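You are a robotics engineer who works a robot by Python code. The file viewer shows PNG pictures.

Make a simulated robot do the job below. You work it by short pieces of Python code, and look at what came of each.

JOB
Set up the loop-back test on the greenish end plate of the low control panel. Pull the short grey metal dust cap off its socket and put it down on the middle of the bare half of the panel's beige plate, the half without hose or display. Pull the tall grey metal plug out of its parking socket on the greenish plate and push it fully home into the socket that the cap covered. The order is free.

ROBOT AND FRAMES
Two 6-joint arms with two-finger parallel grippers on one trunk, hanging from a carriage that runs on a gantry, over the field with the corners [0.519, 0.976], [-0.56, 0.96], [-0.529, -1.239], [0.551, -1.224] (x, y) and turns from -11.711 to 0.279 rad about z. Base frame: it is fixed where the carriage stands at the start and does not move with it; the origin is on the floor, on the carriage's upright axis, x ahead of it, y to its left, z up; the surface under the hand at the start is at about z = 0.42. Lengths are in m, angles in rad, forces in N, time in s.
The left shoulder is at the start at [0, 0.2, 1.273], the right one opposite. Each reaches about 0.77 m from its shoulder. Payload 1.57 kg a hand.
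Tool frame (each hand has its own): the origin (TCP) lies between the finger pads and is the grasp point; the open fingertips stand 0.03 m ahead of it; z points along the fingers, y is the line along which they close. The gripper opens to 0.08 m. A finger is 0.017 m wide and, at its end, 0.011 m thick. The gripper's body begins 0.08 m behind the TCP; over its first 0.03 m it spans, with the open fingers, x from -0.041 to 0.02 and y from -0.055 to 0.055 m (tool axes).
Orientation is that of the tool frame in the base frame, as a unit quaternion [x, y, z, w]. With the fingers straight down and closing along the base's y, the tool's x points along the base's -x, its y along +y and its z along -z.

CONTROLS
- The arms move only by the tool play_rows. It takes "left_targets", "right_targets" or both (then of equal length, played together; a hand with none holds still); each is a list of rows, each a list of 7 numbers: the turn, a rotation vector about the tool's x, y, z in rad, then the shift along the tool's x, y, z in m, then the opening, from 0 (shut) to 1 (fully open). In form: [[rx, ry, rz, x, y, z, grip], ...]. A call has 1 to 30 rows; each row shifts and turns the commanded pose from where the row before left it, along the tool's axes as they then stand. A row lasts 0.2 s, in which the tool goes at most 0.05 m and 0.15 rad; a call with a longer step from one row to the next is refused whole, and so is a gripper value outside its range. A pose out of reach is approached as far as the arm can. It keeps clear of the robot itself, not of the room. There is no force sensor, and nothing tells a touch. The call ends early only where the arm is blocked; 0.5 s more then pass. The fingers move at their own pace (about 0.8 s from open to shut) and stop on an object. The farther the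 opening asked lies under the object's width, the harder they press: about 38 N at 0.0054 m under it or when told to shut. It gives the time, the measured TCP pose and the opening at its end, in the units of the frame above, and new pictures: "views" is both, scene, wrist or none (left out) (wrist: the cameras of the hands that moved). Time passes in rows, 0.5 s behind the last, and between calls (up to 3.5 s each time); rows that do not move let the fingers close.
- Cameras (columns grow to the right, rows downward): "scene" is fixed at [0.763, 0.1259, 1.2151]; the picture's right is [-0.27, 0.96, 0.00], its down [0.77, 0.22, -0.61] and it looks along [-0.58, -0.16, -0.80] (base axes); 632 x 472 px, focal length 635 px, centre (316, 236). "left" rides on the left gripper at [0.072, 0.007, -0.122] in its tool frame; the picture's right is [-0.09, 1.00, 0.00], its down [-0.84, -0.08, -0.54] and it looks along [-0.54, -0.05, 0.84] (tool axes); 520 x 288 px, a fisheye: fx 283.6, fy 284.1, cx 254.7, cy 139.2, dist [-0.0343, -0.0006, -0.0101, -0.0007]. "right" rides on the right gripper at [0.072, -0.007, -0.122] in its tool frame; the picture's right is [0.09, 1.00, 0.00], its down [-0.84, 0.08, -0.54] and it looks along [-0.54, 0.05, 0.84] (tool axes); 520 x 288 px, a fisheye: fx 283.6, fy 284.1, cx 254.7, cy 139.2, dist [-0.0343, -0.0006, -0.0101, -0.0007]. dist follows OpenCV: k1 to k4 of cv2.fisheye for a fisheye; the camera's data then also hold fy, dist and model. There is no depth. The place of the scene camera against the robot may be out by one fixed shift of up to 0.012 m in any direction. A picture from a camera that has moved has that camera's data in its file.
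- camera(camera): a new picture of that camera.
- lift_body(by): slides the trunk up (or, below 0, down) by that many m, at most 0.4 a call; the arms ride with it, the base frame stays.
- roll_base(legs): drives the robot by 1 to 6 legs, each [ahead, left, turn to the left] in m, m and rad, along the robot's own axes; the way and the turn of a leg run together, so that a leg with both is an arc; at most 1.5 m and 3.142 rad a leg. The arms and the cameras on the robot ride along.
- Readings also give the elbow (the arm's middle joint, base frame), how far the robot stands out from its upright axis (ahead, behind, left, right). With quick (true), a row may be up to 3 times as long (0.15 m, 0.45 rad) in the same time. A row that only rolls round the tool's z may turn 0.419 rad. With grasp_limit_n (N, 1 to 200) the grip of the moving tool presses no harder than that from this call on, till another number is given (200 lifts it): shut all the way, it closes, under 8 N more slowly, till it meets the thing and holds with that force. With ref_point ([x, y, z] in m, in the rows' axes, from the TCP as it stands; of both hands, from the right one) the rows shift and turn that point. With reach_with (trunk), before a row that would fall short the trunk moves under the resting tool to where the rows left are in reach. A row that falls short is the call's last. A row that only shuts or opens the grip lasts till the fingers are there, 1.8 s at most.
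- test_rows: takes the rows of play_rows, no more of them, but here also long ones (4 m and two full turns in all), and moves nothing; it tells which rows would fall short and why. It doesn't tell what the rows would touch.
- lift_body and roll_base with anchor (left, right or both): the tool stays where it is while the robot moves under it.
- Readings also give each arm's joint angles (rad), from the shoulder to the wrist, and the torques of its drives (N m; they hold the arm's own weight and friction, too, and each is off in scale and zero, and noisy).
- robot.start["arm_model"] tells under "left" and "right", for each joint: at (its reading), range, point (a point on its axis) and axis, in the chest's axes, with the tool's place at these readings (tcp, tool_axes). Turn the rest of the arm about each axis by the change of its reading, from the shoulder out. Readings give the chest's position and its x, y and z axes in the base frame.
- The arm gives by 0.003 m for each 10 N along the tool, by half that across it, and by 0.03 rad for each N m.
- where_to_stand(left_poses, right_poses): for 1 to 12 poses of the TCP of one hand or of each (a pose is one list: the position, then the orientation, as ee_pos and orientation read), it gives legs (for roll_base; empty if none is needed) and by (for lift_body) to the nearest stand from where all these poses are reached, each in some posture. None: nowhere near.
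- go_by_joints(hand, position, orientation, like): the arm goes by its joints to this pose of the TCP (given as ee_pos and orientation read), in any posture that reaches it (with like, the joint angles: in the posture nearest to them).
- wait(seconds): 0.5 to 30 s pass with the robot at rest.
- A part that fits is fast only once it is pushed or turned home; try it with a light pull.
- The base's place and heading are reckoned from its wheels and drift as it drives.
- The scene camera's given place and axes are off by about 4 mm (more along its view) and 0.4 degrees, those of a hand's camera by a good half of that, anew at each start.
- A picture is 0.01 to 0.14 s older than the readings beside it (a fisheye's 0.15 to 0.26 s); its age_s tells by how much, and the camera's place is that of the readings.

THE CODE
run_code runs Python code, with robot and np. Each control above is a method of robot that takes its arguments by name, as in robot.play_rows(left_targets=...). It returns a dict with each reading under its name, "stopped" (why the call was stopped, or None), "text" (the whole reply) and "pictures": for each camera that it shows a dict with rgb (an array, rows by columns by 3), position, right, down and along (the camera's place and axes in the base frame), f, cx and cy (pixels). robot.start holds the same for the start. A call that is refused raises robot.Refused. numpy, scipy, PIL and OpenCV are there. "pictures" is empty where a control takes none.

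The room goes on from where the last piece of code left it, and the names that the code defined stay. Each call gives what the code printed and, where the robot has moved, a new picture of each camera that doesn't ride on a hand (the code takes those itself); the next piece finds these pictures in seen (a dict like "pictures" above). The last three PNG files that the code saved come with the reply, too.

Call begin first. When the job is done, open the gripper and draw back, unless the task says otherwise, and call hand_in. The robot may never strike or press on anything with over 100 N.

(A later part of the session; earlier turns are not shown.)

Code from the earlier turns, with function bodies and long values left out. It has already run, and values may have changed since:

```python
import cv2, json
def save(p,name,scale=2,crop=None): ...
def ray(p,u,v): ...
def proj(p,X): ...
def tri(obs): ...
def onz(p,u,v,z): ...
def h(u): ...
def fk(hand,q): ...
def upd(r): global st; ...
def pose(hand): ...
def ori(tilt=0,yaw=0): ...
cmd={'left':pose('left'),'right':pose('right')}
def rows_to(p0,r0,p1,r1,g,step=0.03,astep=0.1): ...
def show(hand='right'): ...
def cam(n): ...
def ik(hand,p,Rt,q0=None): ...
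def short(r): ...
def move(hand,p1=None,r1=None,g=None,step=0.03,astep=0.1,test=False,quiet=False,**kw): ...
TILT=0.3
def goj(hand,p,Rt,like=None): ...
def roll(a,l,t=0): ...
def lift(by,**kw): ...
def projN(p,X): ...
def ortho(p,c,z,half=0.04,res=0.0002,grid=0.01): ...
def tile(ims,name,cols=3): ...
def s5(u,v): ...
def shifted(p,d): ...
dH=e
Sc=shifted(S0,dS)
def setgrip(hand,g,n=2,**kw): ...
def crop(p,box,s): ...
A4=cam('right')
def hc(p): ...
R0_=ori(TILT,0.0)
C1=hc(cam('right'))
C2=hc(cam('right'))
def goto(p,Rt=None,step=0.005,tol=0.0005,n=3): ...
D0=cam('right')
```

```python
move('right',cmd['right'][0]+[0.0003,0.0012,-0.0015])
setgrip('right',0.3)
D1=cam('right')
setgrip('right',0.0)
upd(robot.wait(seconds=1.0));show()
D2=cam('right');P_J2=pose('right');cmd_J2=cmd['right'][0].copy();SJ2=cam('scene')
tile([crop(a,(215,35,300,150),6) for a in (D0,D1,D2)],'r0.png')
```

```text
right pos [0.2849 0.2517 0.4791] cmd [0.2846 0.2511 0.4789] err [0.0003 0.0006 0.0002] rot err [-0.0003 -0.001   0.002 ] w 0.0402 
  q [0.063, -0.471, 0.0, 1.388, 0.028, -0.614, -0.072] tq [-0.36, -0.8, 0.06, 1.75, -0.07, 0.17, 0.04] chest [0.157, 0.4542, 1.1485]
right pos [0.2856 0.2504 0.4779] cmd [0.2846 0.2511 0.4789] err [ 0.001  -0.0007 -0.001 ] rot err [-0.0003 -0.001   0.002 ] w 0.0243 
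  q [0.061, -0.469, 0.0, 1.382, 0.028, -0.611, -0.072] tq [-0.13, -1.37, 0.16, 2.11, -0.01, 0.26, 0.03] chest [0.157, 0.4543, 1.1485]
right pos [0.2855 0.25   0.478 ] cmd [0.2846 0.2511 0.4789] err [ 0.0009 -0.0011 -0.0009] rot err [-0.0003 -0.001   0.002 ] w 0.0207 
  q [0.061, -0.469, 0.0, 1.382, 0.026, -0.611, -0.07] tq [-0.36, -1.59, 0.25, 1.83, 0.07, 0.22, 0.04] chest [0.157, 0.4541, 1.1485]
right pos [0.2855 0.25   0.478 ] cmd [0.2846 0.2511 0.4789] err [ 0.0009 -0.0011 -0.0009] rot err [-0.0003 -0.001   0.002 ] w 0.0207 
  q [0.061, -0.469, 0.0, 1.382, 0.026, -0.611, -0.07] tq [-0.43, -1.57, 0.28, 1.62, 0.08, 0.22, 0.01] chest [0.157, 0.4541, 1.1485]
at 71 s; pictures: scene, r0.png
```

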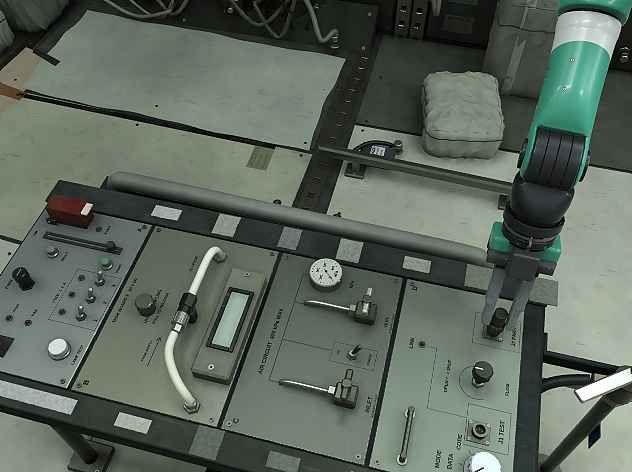

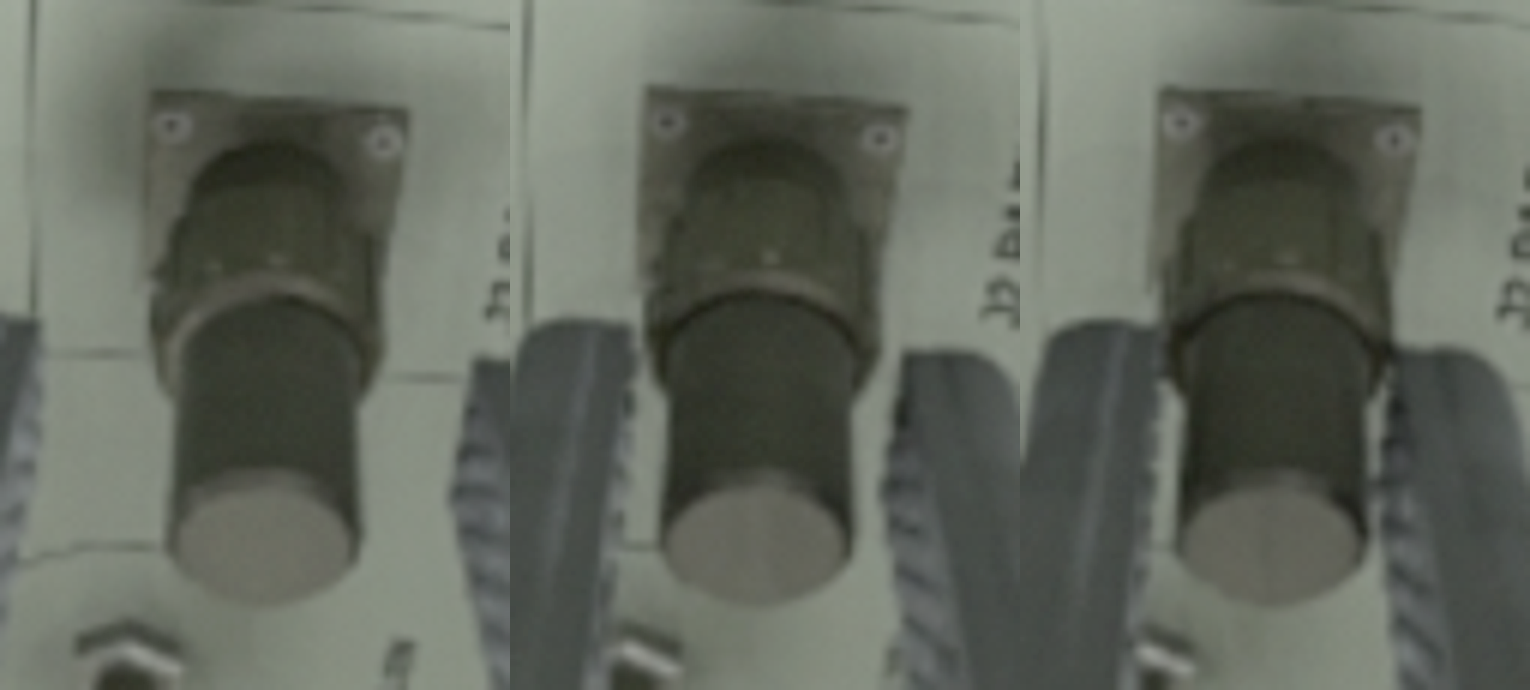

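```python
setgrip('right',0.36)
move('right',cmd['right'][0]+[-0.0012,-0.0003,0.0038])
D1=cam('right')
setgrip('right',0.0)
upd(robot.wait(seconds=1.0));show()
D2=cam('right');P_J2=pose('right');cmd_J2=cmd['right'][0].copy();SJ2=cam('scene')
tile([crop(a,(215,35,300,150),6) for a in (D0,D1,D2)],'r0.png')
save(SJ2,'s.png',8,(440,260,560,362))
```

```text
right pos [0.2856 0.25   0.4779] cmd [0.2846 0.2511 0.4789] err [ 0.001  -0.0011 -0.001 ] rot err [-0.0003 -0.001   0.002 ] w 0.0287 
  q [0.063, -0.469, 0.0, 1.382, 0.026, -0.611, -0.072] tq [-0.11, -0.98, 0.04, 2.01, 0.03, 0.26, 0.02] chest [0.157, 0.4543, 1.1485]
right pos [0.2836 0.2507 0.4819] cmd [0.2834 0.2508 0.4827] err [ 0.0002 -0.0001 -0.0008] rot err [-0.0003 -0.001   0.002 ] w 0.0287 
  q [0.075, -0.485, 0.0, 1.412, 0.033, -0.625, -0.087] tq [0.37, -1.91, 0.28, 2.06, 0.0, 0.13, -0.04] chest [0.157, 0.4543, 1.1485]
right pos [0.2836 0.2511 0.482 ] cmd [0.2834 0.2508 0.4827] err [ 0.0002  0.0003 -0.0007] rot err [ 0.    -0.001  0.   ] w 0.0165 
  q [0.08, -0.485, 0.0, 1.414, 0.037, -0.627, -0.096] tq [0.47, -0.74, 0.13, 1.87, -0.11, 0.23, -0.07] chest [0.157, 0.4546, 1.1485]
right pos [0.2836 0.2511 0.482 ] cmd [0.2834 0.2508 0.4827] err [ 0.0002  0.0003 -0.0007] rot err [ 0.    -0.001  0.   ] w 0.0165 
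  q [0.082, -0.485, 0.0, 1.414, 0.037, -0.627, -0.098] tq [0.06, -0.77, 0.35, 1.79, -0.28, 0.35, -0.03] chest [0.157, 0.4546, 1.1485]
at 75 s; pictures: scene, r0.png, s.png
```

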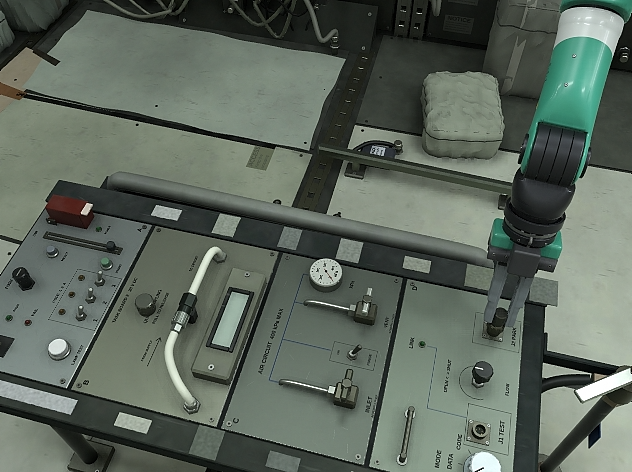

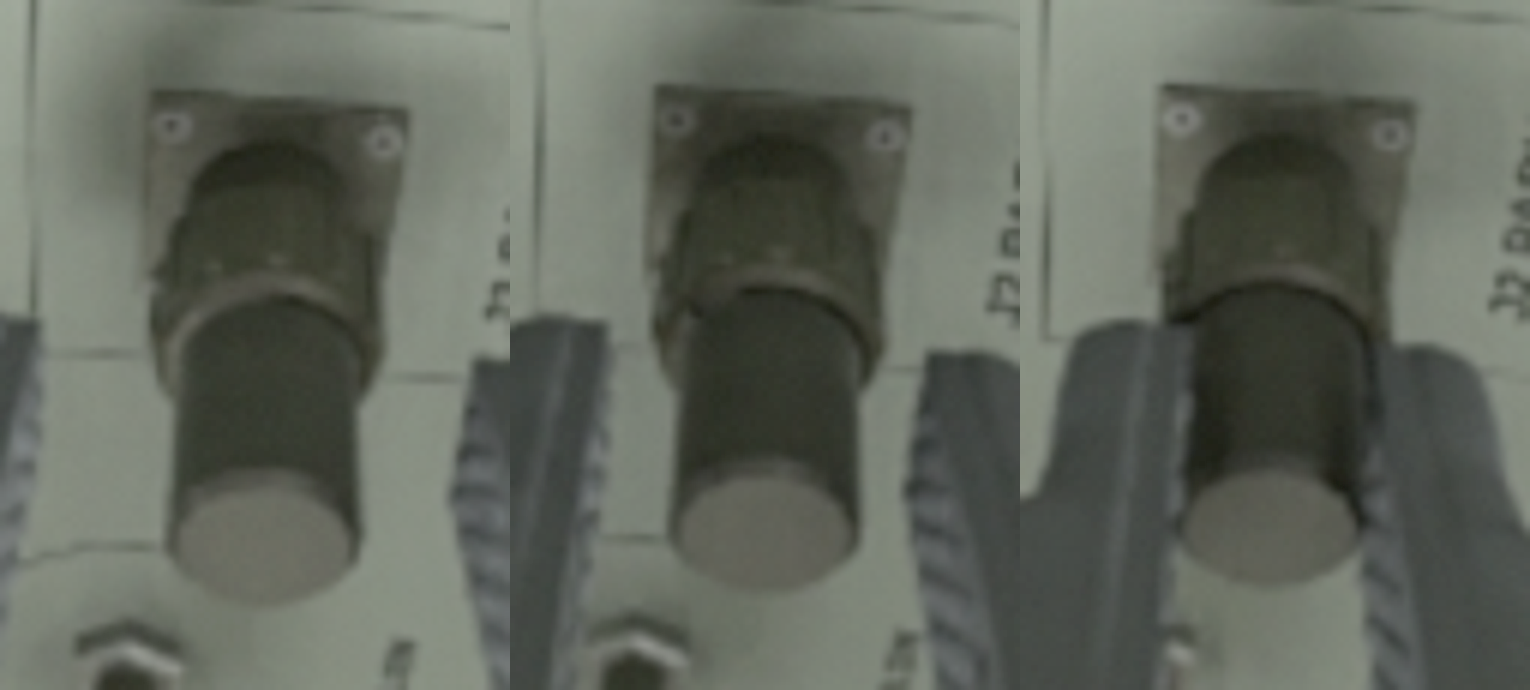

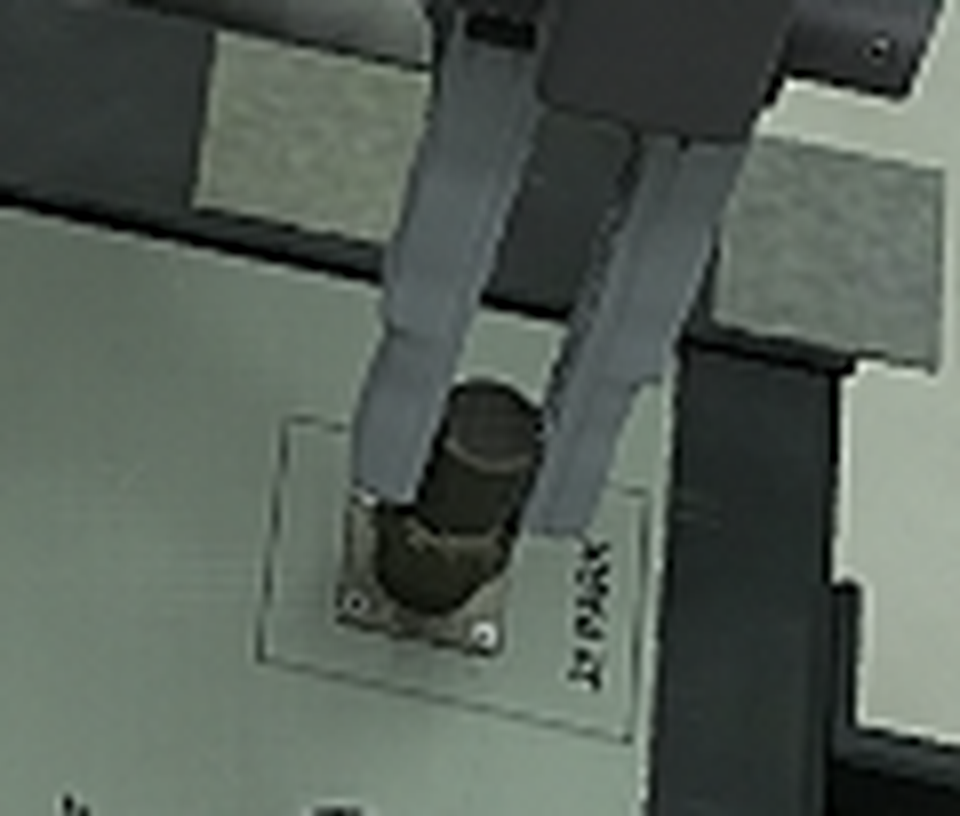

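```python
REF=[(pose('right'),D2)]
move('right',cmd['right'][0]+[0,0,0.006],step=0.006)
REF.append((pose('right'),cam('right')))
tile([crop(a[1],(215,15,300,150),6) for a in REF],'r0.png')
```

```text
right pos [0.2838 0.2487 0.4861] cmd [0.2834 0.2508 0.4887] err [ 0.0004 -0.0021 -0.0026] rot err [0.0037 0.0009 0.0026] w 0.0165 
  q [0.096, -0.492, 0.0, 1.443, 0.045, -0.654, -0.117] tq [-0.01, -0.94, 0.4, 2.74, -0.16, 0.69, 0.05] chest [0.1569, 0.4544, 1.1485]
at 75 s; pictures: scene, r0.png
```

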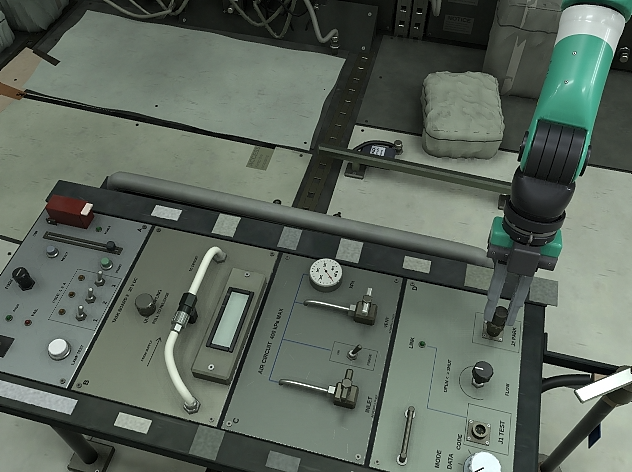

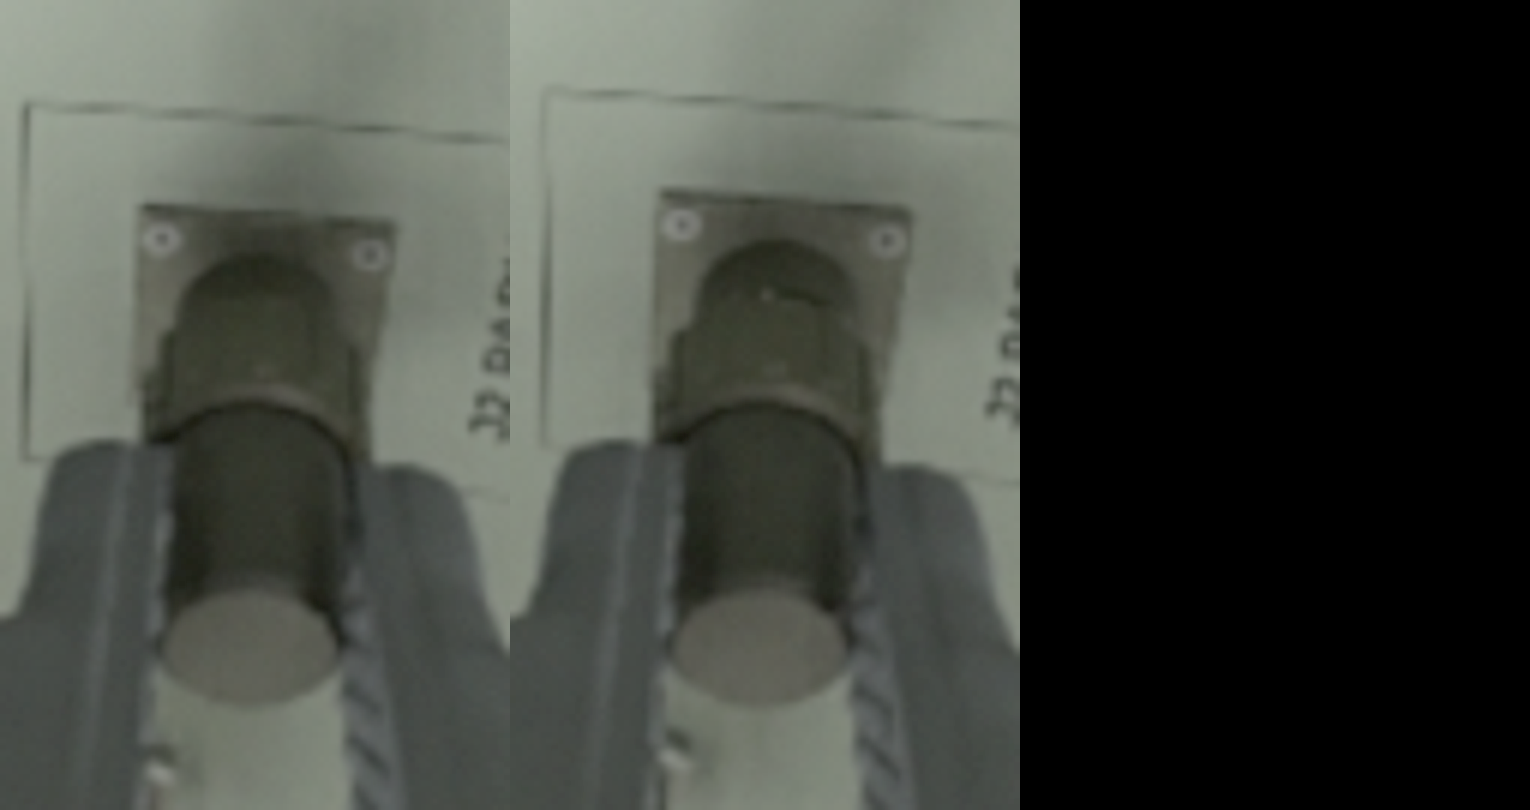

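```python
for dz in [0.005,0.005,0.006]:
    move('right',cmd['right'][0]+[0,0,dz],step=0.006)
    REF.append((pose('right'),cam('right')))
tile([crop(a[1],(215,15,300,150),6) for a in REF[2:]],'r0.png')
save(cam('scene'),'s.png',8,(440,260,560,362))
```

```text
right pos [0.2833 0.2495 0.4922] cmd [0.2834 0.2508 0.4937] err [-0.0001 -0.0013 -0.0015] rot err [-0.0003 -0.001   0.002 ] w 0.0165 
  q [0.08, -0.506, 0.0, 1.475, 0.033, -0.667, -0.093] tq [-0.34, -1.87, 0.29, 2.26, -0.02, 0.26, 0.05] chest [0.157, 0.4543, 1.1485]
right pos [0.2831 0.2498 0.4977] cmd [0.2834 0.2508 0.4987] err [-0.0003 -0.001  -0.001 ] rot err [-0.0003 -0.001   0.002 ] w 0.0165 
  q [0.07, -0.52, 0.0, 1.508, 0.028, -0.688, -0.079] tq [0.16, -1.58, 0.35, 1.81, 0.06, 0.15, -0.04] chest [0.157, 0.4543, 1.1485]
right pos [0.2837 0.2501 0.5022] cmd [0.2834 0.2508 0.5047] err [ 0.0003 -0.0007 -0.0025] rot err [-0.0003 -0.001   0.002 ] w 0.0165 
  q [0.072, -0.532, 0.0, 1.545, 0.028, -0.71, -0.079] tq [-0.12, -1.76, 0.14, 2.23, 0.04, 0.16, -0.02] chest [0.157, 0.4543, 1.1485]
at 78 s; pictures: scene, r0.png, s.png
```

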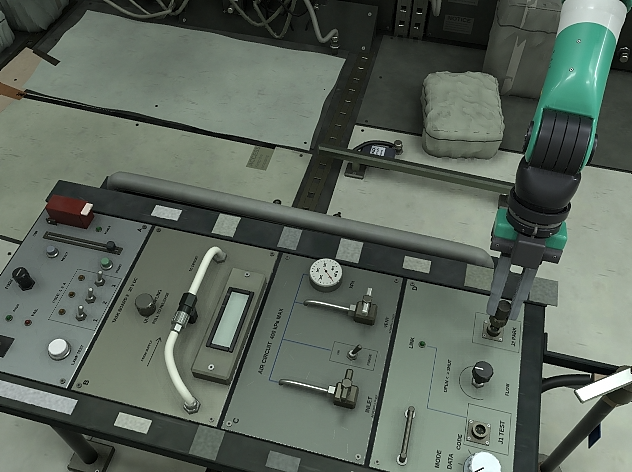

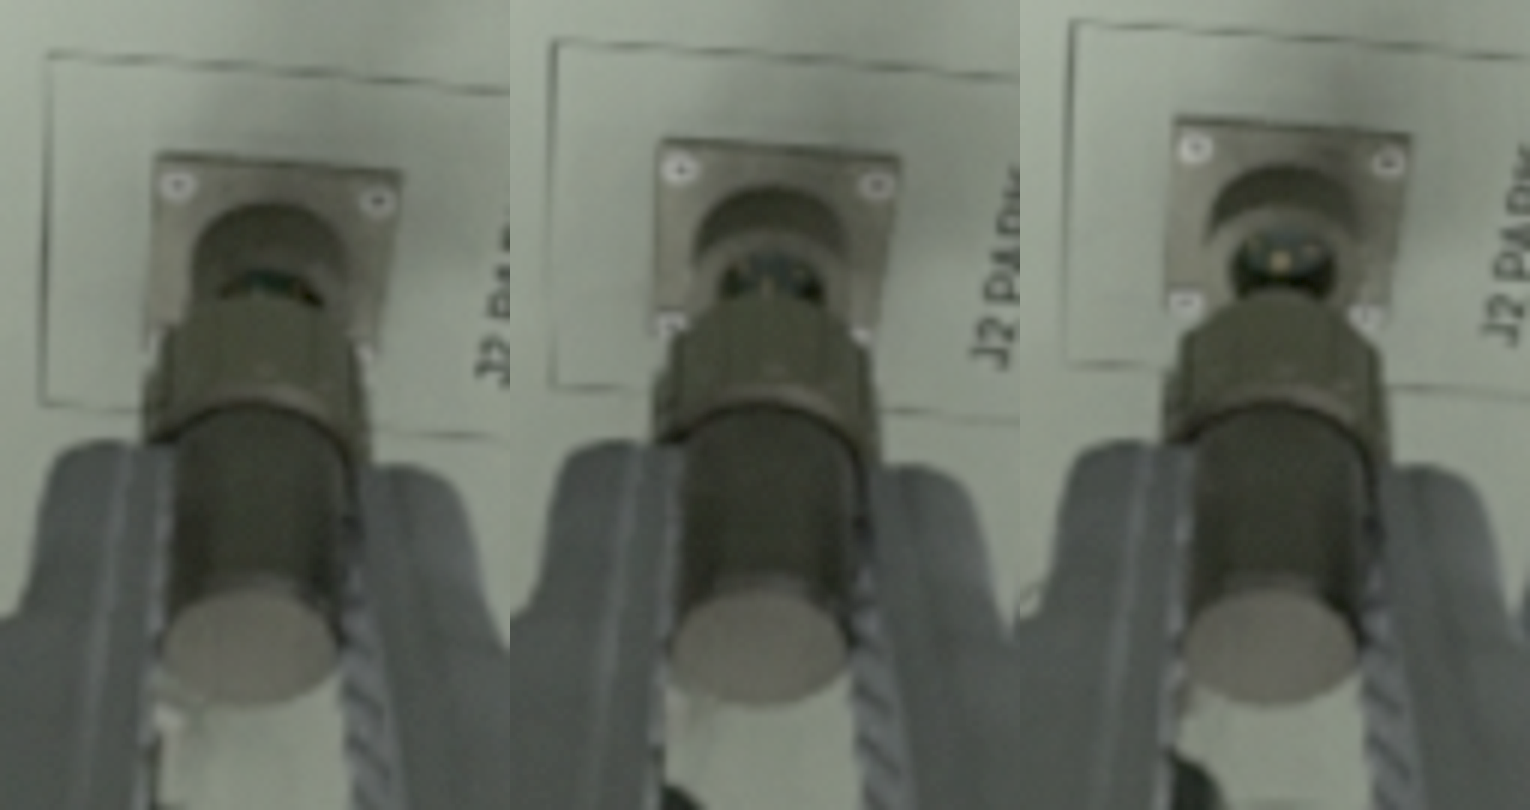

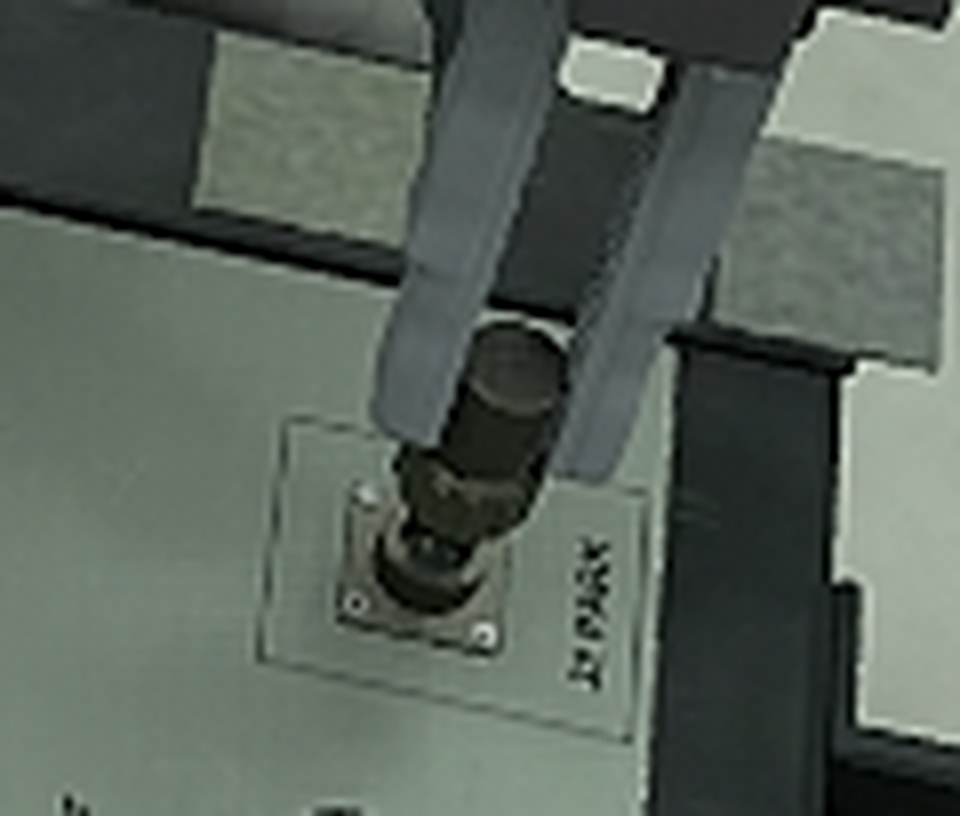

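```python
move('right',cmd['right'][0]+[0,0,0.012],step=0.006)
REF.append((pose('right'),cam('right')))
c=cmd['right']
lift(0.035)
cmd['right']=(cmd['right'][0],cmd['right'][1])
move('right',[0.4335,0.249,0.55],R0_,step=0.02)
E0=cam('right')
lift(-0.035)
move('right',[0.434,0.249,0.512],R0_,step=0.005)
E1=cam('right')
tile([crop(a,(215,15,300,150),6) for a in (REF[-1][1],E0,E1)],'r0.png')
```

```text
right pos [0.2841 0.2502 0.5153] cmd [0.2834 0.2508 0.5167] err [ 0.0007 -0.0006 -0.0014] rot err [-0.0003 -0.001   0.002 ] w 0.0165 
  q [0.072, -0.559, 0.0, 1.62, 0.026, -0.761, -0.077] tq [-0.26, -2.27, 0.31, 2.43, 0.01, 0.13, 0.02] chest [0.157, 0.4543, 1.1485]
right pos [0.2838 0.2488 0.5503] cmd [0.2838 0.2488 0.5503] err [0. 0. 0.] rot err [0. 0. 0.] w 0.0165 
  q [0.072, -0.562, 0.0, 1.63, 0.026, -0.768, -0.077] tq [-0.29, -2.03, 0.43, 2.74, -0.06, 0.13, 0.08] chest [0.1581, 0.4531, 1.1811]
right pos [0.4325 0.2478 0.5519] cmd [0.4335 0.249  0.55  ] err [-0.001  -0.0012  0.0019] rot err [ 0.    -0.001  0.   ] w 0.0165 
  q [0.042, -0.122, 0.0, 1.349, 0.012, -0.925, -0.037] tq [-0.54, 3.46, 0.22, 2.36, -0.08, 0.16, 0.06] chest [0.1581, 0.4531, 1.1811]
right pos [0.432  0.2479 0.5165] cmd [0.432  0.2479 0.5165] err [0. 0. 0.] rot err [0. 0. 0.] w 0.0165 
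  q [0.042, -0.119, 0.0, 1.333, 0.012, -0.913, -0.037] tq [-0.18, 3.42, -0.08, 2.18, 0.02, 0.32, 0.06] chest [0.1583, 0.4532, 1.149]
right pos [0.4346 0.2486 0.5141] cmd [0.434 0.249 0.512] err [ 0.0006 -0.0004  0.0021] rot err [-0.002   0.0049 -0.0003] w 0.0165 
  q [0.037, -0.101, 0.0, 1.302, 0.007, -0.904, -0.028] tq [-0.82, 3.48, 0.1, 2.36, -0.09, 0.13, 0.04] chest [0.1583, 0.4532, 1.149]
at 84 s; pictures: scene, r0.png
```

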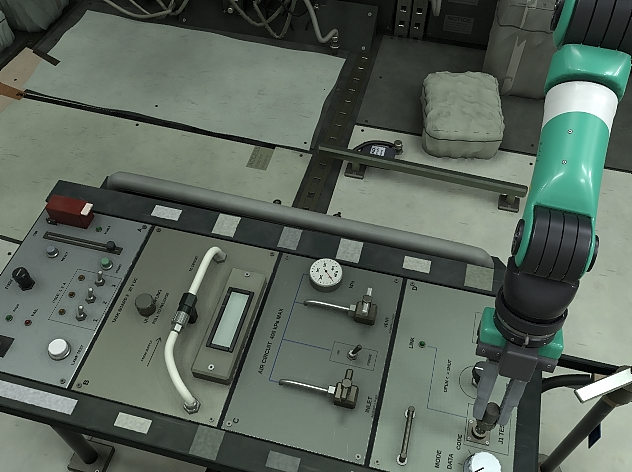

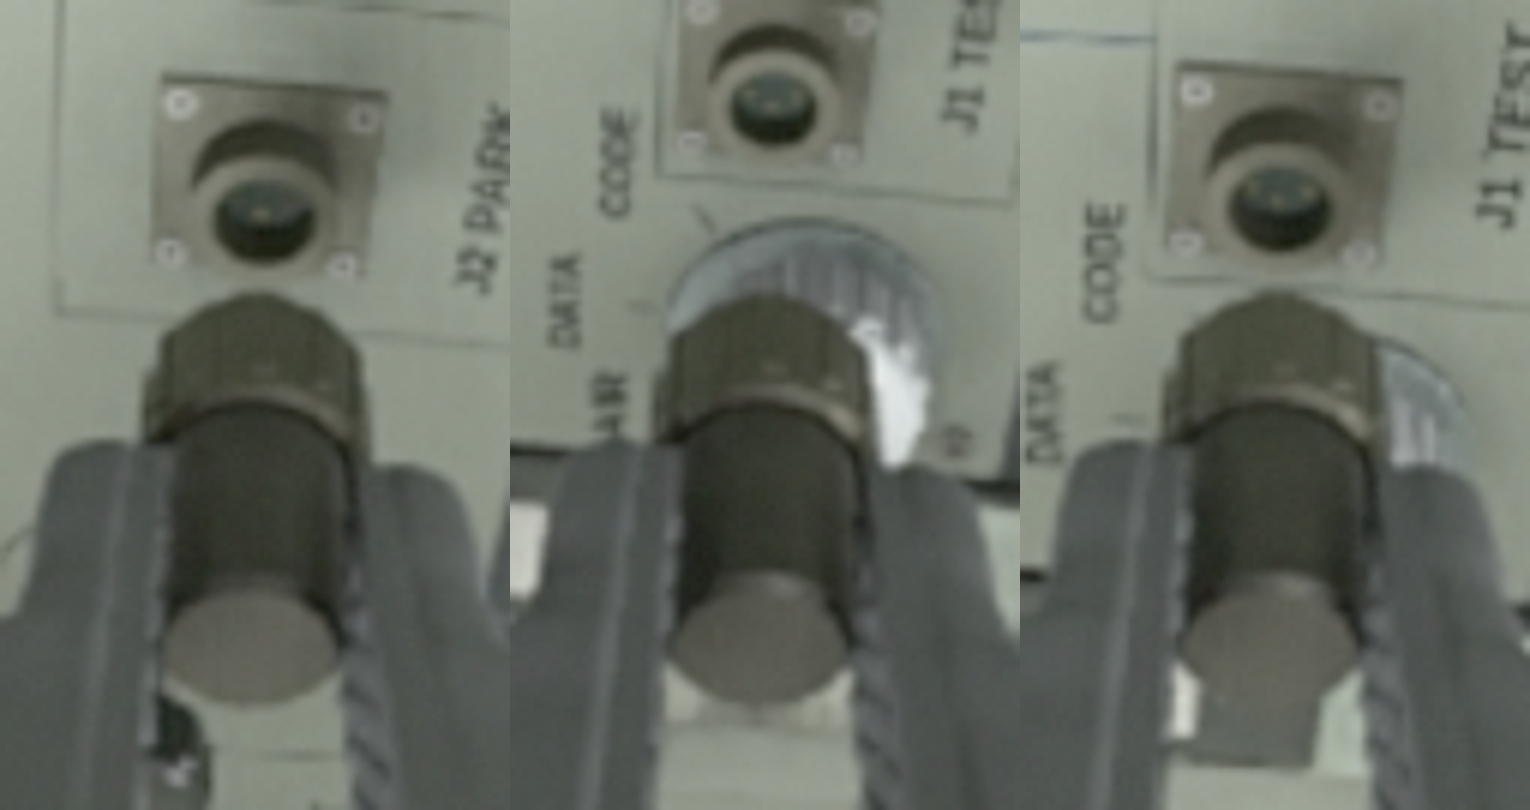

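```python
from scipy import ndimage as ndi
Z0=REF[0][0][0][2]
def withrgb(p): q=dict(D2);q['rgb']=p['rgb'];return q
def screws(p,z,c=None,nmax=4,res=0.0001):
    zz=0.4195-(z-Z0); c=np.array([0.29,0.2535]) if c is None else c
    im=ortho(withrgb(p),c,zz,half=0.02,res=res,grid=0)
    g=im.astype(float).mean(2); n=g.shape[0]
    yy,xx=np.mgrid[-32:33,-32:33];rr=np.hypot(xx,yy)*res
    K=((rr>0.0007)&(rr<0.0017))*1.;K/=K.sum();K2=((rr>0.0022)&(rr<0.003))*1.;K3=(rr<0.0004)*1.
    K=K-0.65*K2/K2.sum()-0.35*K3/K3.sum()
    s=cv2.filter2D(g,-1,K);out=[]
    for dx,dy in [(-1,-1),(-1,1),(1,-1),(1,1)][:nmax]:
        i0=int(n/2+dx*0.0113/res);j0=int(n/2+dy*0.0113/res);w=40
        sub=s[i0-w:i0+w,j0-w:j0+w];i,j=np.unravel_index(sub.argmax(),sub.shape);i+=i0-w;j+=j0-w
        out.append([c[0]+(i+.5-n/2)*res,c[1]+(j+.5-n/2)*res]);cv2.circle(im,(int(j),int(i)),20,(255,0,0),1)
    return np.array(out),im
ims=[]
for k,(ps,pic) in enumerate(REF+[(pose('right'),E1)]):
    o,im=screws(pic,ps[0][2]);ims.append(im)
    print(k,ps[0],'near mid',o[:2].mean(0),'spacing',np.linalg.norm(o[0]-o[1]).round(5),'far mid',o[2:].mean(0),np.linalg.norm(o[2]-o[3]).round(5))
tile(ims,'o.png',4)
```

```text
0 [0.2836 0.2511 0.482 ] near mid [0.2803 0.2508] spacing 0.0229 far mid [0.3    0.2526] 0.02919
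1 [0.2838 0.2487 0.4861] near mid [0.2809 0.2517] spacing 0.023 far mid [0.3024 0.253 ] 0.03005
2 [0.2833 0.2495 0.4922] near mid [0.2793 0.252 ] spacing 0.023 far mid [0.3044 0.2526] 0.02883
3 [0.2831 0.2498 0.4977] near mid [0.2806 0.2509] spacing 0.0231 far mid [0.3033 0.2522] 0.02512
4 [0.2837 0.2501 0.5022] near mid [0.2802 0.2512] spacing 0.0231 far mid [0.3034 0.2515] 0.0228
5 [0.2841 0.2502 0.5153] near mid [0.281  0.2511] spacing 0.0232 far mid [0.3041 0.2514] 0.0232
6 [0.4346 0.2486 0.5141] near mid [0.2786 0.2504] spacing 0.0229 far mid [0.3017 0.2507] 0.02291
at 84 s; pictures: o.png
```

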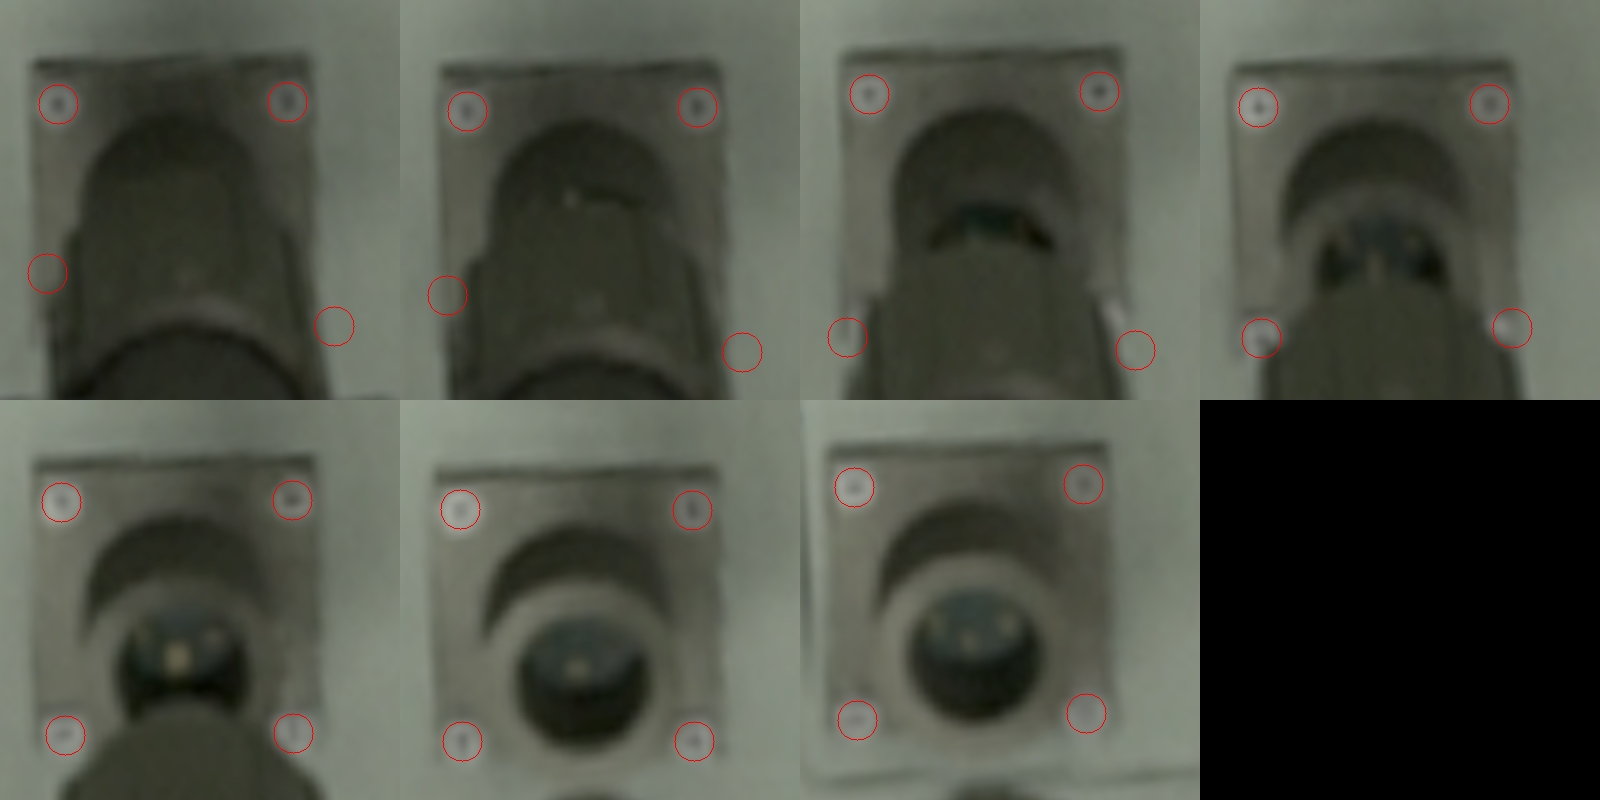

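```python
TG=np.array([0.2803,0.2512])
def meas():
    pic=cam('right');z=pose('right')[0][2];o,im=screws(pic,z)
    e=o[:2].mean(0)-TG;print('  z',z,'offset',e,'spacing',np.linalg.norm(o[0]-o[1]).round(5));return e,im,pic
move('right',cmd['right'][0]+[-0.0012,-0.0008,-0.012],step=0.004)
ims=[]
for i in range(4):
    e,im,pic=meas();ims.append(im)
    if np.abs(e).max()<0.0005 or i==3:break
    move('right',cmd['right'][0]+[0.8*e[0],0.8*e[1],0])
tile(ims,'o.png',4)
save(cam('scene'),'s.png',8,(420,370,540,472))
```

```text
right pos [0.4344 0.2476 0.5007] cmd [0.4328 0.2482 0.5   ] err [ 0.0016 -0.0006  0.0007] rot err [-0.0003  0.0069  0.002 ] w 0.0165 
  q [0.037, -0.079, 0.0, 1.216, 0.007, -0.843, -0.03] tq [-0.08, 3.67, 0.26, 2.31, -0.01, 0.32, 0.01] chest [0.1583, 0.4532, 1.149]
  z 0.5007 offset [-0.0008 -0.0005] spacing 0.0229
right pos [0.4336 0.247  0.4995] cmd [0.4322 0.2478 0.5   ] err [ 0.0014 -0.0008 -0.0005] rot err [-0.0003  0.0069  0.002 ] w 0.0165 
  q [0.038, -0.08, 0.0, 1.216, 0.007, -0.843, -0.031] tq [0.17, 2.78, 0.23, 2.67, -0.03, 0.25, -0.06] chest [0.1583, 0.4532, 1.149]
  z 0.4995 offset [-0.0007 -0.0005] spacing 0.0228
right pos [0.432  0.2473 0.5003] cmd [0.4316 0.2474 0.5   ] err [ 0.0004 -0.0001  0.0003] rot err [-0.0003  0.0069  0.002 ] w 0.0165 
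  q [0.038, -0.084, 0.0, 1.22, 0.009, -0.843, -0.033] tq [0.41, 2.94, 0.03, 2.34, 0.03, 0.29, -0.05] chest [0.1583, 0.4532, 1.149]
  z 0.5003 offset [ 0.0009 -0.0002] spacing 0.0229
right pos [0.4331 0.2472 0.4994] cmd [0.4323 0.2472 0.5   ] err [ 0.0008  0.     -0.0006] rot err [-0.0003  0.0069  0.002 ] w 0.0165 
  q [0.038, -0.08, 0.0, 1.216, 0.007, -0.841, -0.031] tq [-0.48, 3.73, 0.27, 1.99, -0.06, 0.23, 0.05] chest [0.1583, 0.4532, 1.149]
  z 0.4994 offset [0.0012 0.0001] spacing 0.0229
at 87 s; pictures: scene, o.png, s.png
```

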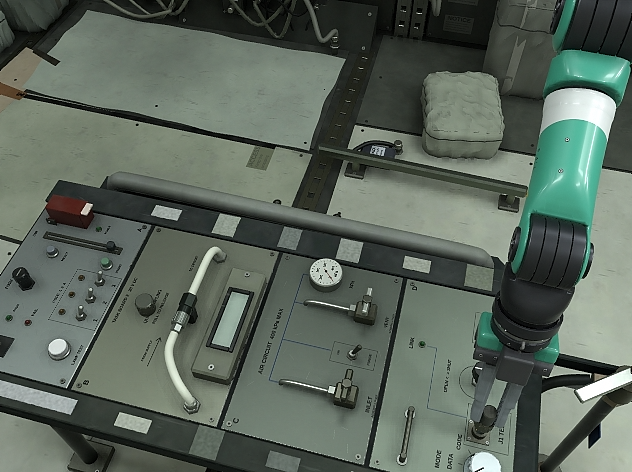

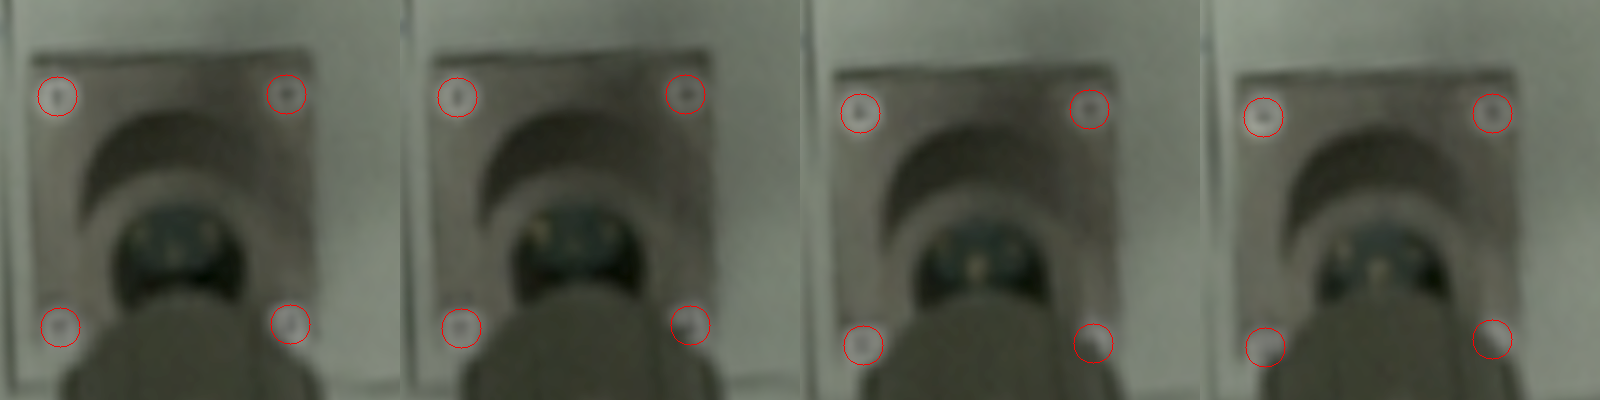

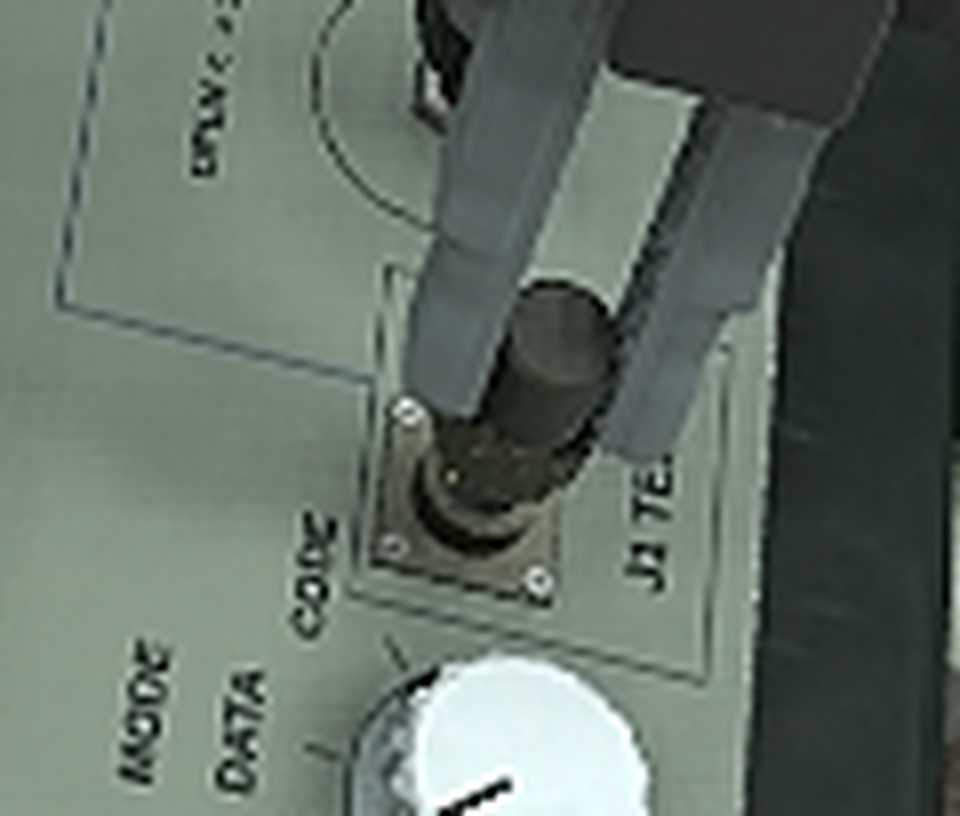

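```python
move('right',cmd['right'][0]+[0.0009,0,-0.0025],step=0.003)
e,im,pic=meas();ims=[im]
move('right',cmd['right'][0]+[0.6*e[0],0.6*e[1],-0.002],step=0.003)
e,im,pic=meas();ims.append(im)
tile(ims+[screws(REF[3][1],REF[3][0][0][2])[1],screws(REF[2][1],REF[2][0][0][2])[1]],'o.png',4)
```

```text
right pos [0.4338 0.2473 0.4981] cmd [0.4332 0.2472 0.4975] err [0.0006 0.0001 0.0006] rot err [-0.0003  0.0069  0.002 ] w 0.0165 
  q [0.037, -0.073, 0.0, 1.197, 0.007, -0.833, -0.03] tq [-0.21, 3.83, 0.08, 2.03, -0.02, 0.31, 0.04] chest [0.1583, 0.4532, 1.149]
  z 0.4981 offset [-0.0005 -0.0003] spacing 0.0228
right pos [0.4334 0.2469 0.4952] cmd [0.4329 0.247  0.4955] err [ 0.0005 -0.0001 -0.0003] rot err [-0.0003  0.0069  0.002 ] w 0.0165 
  q [0.042, -0.066, 0.0, 1.18, 0.009, -0.82, -0.037] tq [-0.34, 3.57, 0.28, 2.2, -0.02, 0.21, 0.03] chest [0.1583, 0.4532, 1.149]
  z 0.4952 offset [-0.0012  0.0005] spacing 0.0228
at 88 s; pictures: scene, o.png
```

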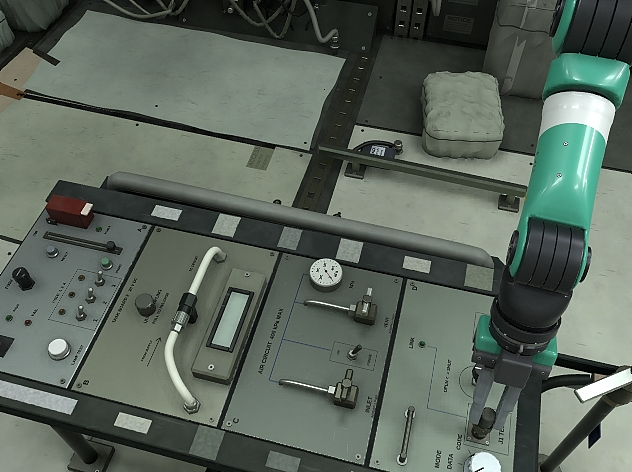

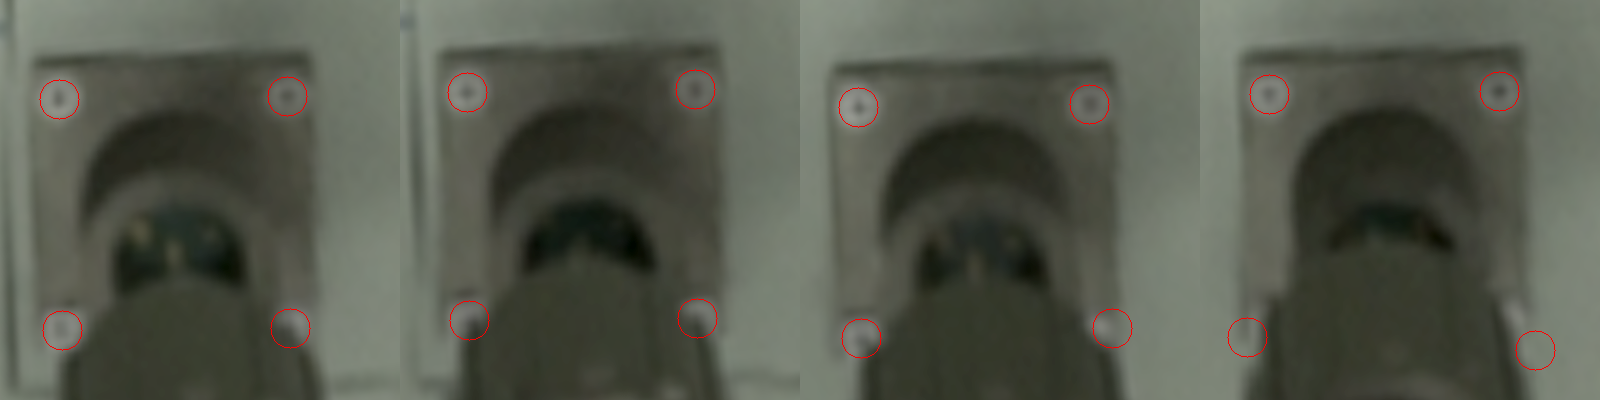

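```python
ims=[]
for d in [[-0.0003,0.0001,-0.003],[0,0,-0.003]]:
    move('right',cmd['right'][0]+d,step=0.002)
    e,im,pic=meas();ims.append(im)
tile(ims+[screws(REF[2][1],REF[2][0][0][2])[1],screws(REF[1][1],REF[1][0][0][2])[1]],'o.png',4)
```

```text
right pos [0.4339 0.2457 0.4924] cmd [0.4326 0.2471 0.4925] err [ 0.0013 -0.0014 -0.0001] rot err [-0.0003  0.0069  0.002 ] w 0.0165 
  q [0.042, -0.065, 0.0, 1.164, 0.01, -0.806, -0.037] tq [-0.19, 3.72, 0.25, 2.16, -0.03, 0.3, 0.0] chest [0.1583, 0.4532, 1.149]
  z 0.4924 offset [-0.0013  0.0006] spacing 0.0227
right pos [0.4333 0.2469 0.4903] cmd [0.4326 0.2471 0.4895] err [ 0.0007 -0.0002  0.0008] rot err [-0.0003  0.0069  0.002 ] w 0.0165 
  q [0.042, -0.059, 0.0, 1.147, 0.01, -0.796, -0.037] tq [-0.11, 3.02, 0.16, 1.89, -0.09, 0.16, 0.06] chest [0.1583, 0.4531, 1.1491]
  z 0.4903 offset [-0.0001  0.0008] spacing 0.0229
at 90 s; pictures: scene, o.png
```

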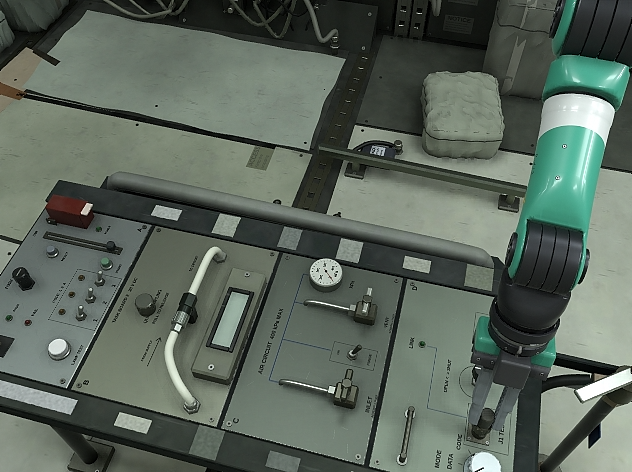

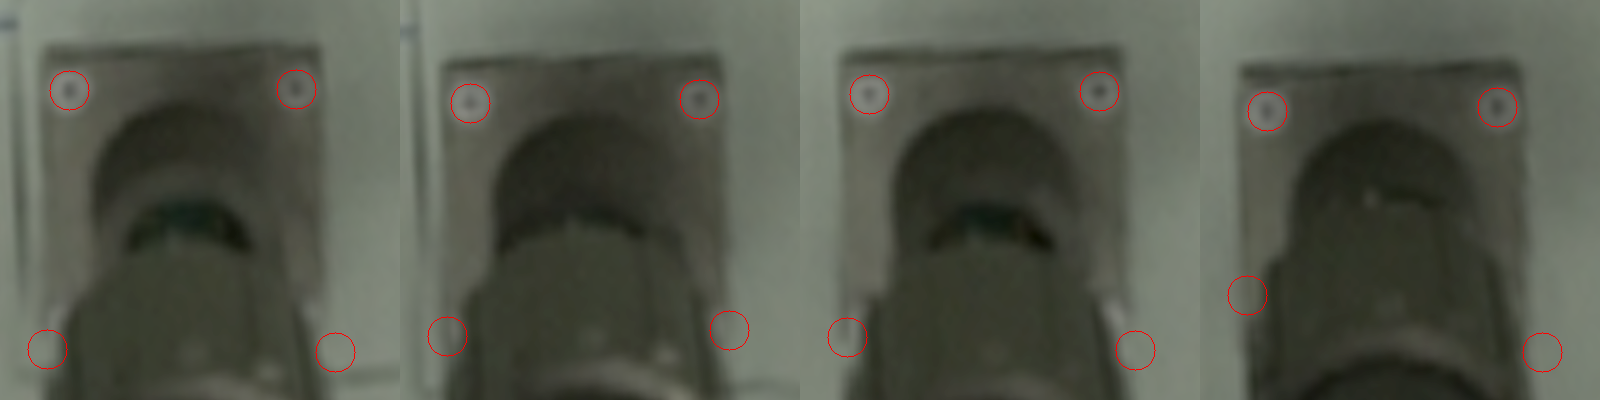

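```python
ims=[]
for d in [[0,0.0002,-0.003],[0,0,-0.003],[0,0,-0.003]]:
    move('right',cmd['right'][0]+d,step=0.002)
    e,im,pic=meas();ims.append(pic)
    if pose('right')[0][2]-cmd['right'][0][2]>0.005: break
tile([crop(a,(225,35,290,140),6) for a in ims+[D2]],'r0.png',4)
```

```text
right pos [0.4334 0.2468 0.4903] cmd [0.4326 0.2473 0.4865] err [ 0.0008 -0.0005  0.0038] rot err [-0.0003  0.0069  0.002 ] w 0.0165 
  q [0.045, -0.056, 0.0, 1.145, 0.014, -0.796, -0.044] tq [0.83, 1.98, 0.3, 0.73, -0.28, 0.09, -0.07] chest [0.1582, 0.4532, 1.1492]
  z 0.4903 offset [-0.0001  0.0008] spacing 0.0228
right pos [0.4349 0.247  0.4831] cmd [0.4326 0.2473 0.4835] err [ 0.0023 -0.0003 -0.0004] rot err [0.0017 0.0069 0.0023] w 0.0165 
  q [0.049, -0.04, 0.0, 1.091, 0.017, -0.757, -0.049] tq [0.53, 3.8, 0.05, 1.91, -0.33, 0.28, -0.01] chest [0.1584, 0.4534, 1.1486]
  z 0.4831 offset [-0.0021  0.0002] spacing 0.0225
right pos [0.4334 0.2495 0.4829] cmd [0.4326 0.2473 0.4805] err [0.0008 0.0022 0.0024] rot err [0.0014 0.0029 0.0043] w 0.0165 
  q [0.045, -0.037, 0.0, 1.077, 0.016, -0.744, -0.045] tq [1.54, 3.73, 0.06, 1.55, -0.41, 0.26, -0.11] chest [0.1581, 0.4537, 1.1491]
  z 0.4829 offset [0.0003 0.0001] spacing 0.0231
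at 92 s; pictures: scene, r0.png
```

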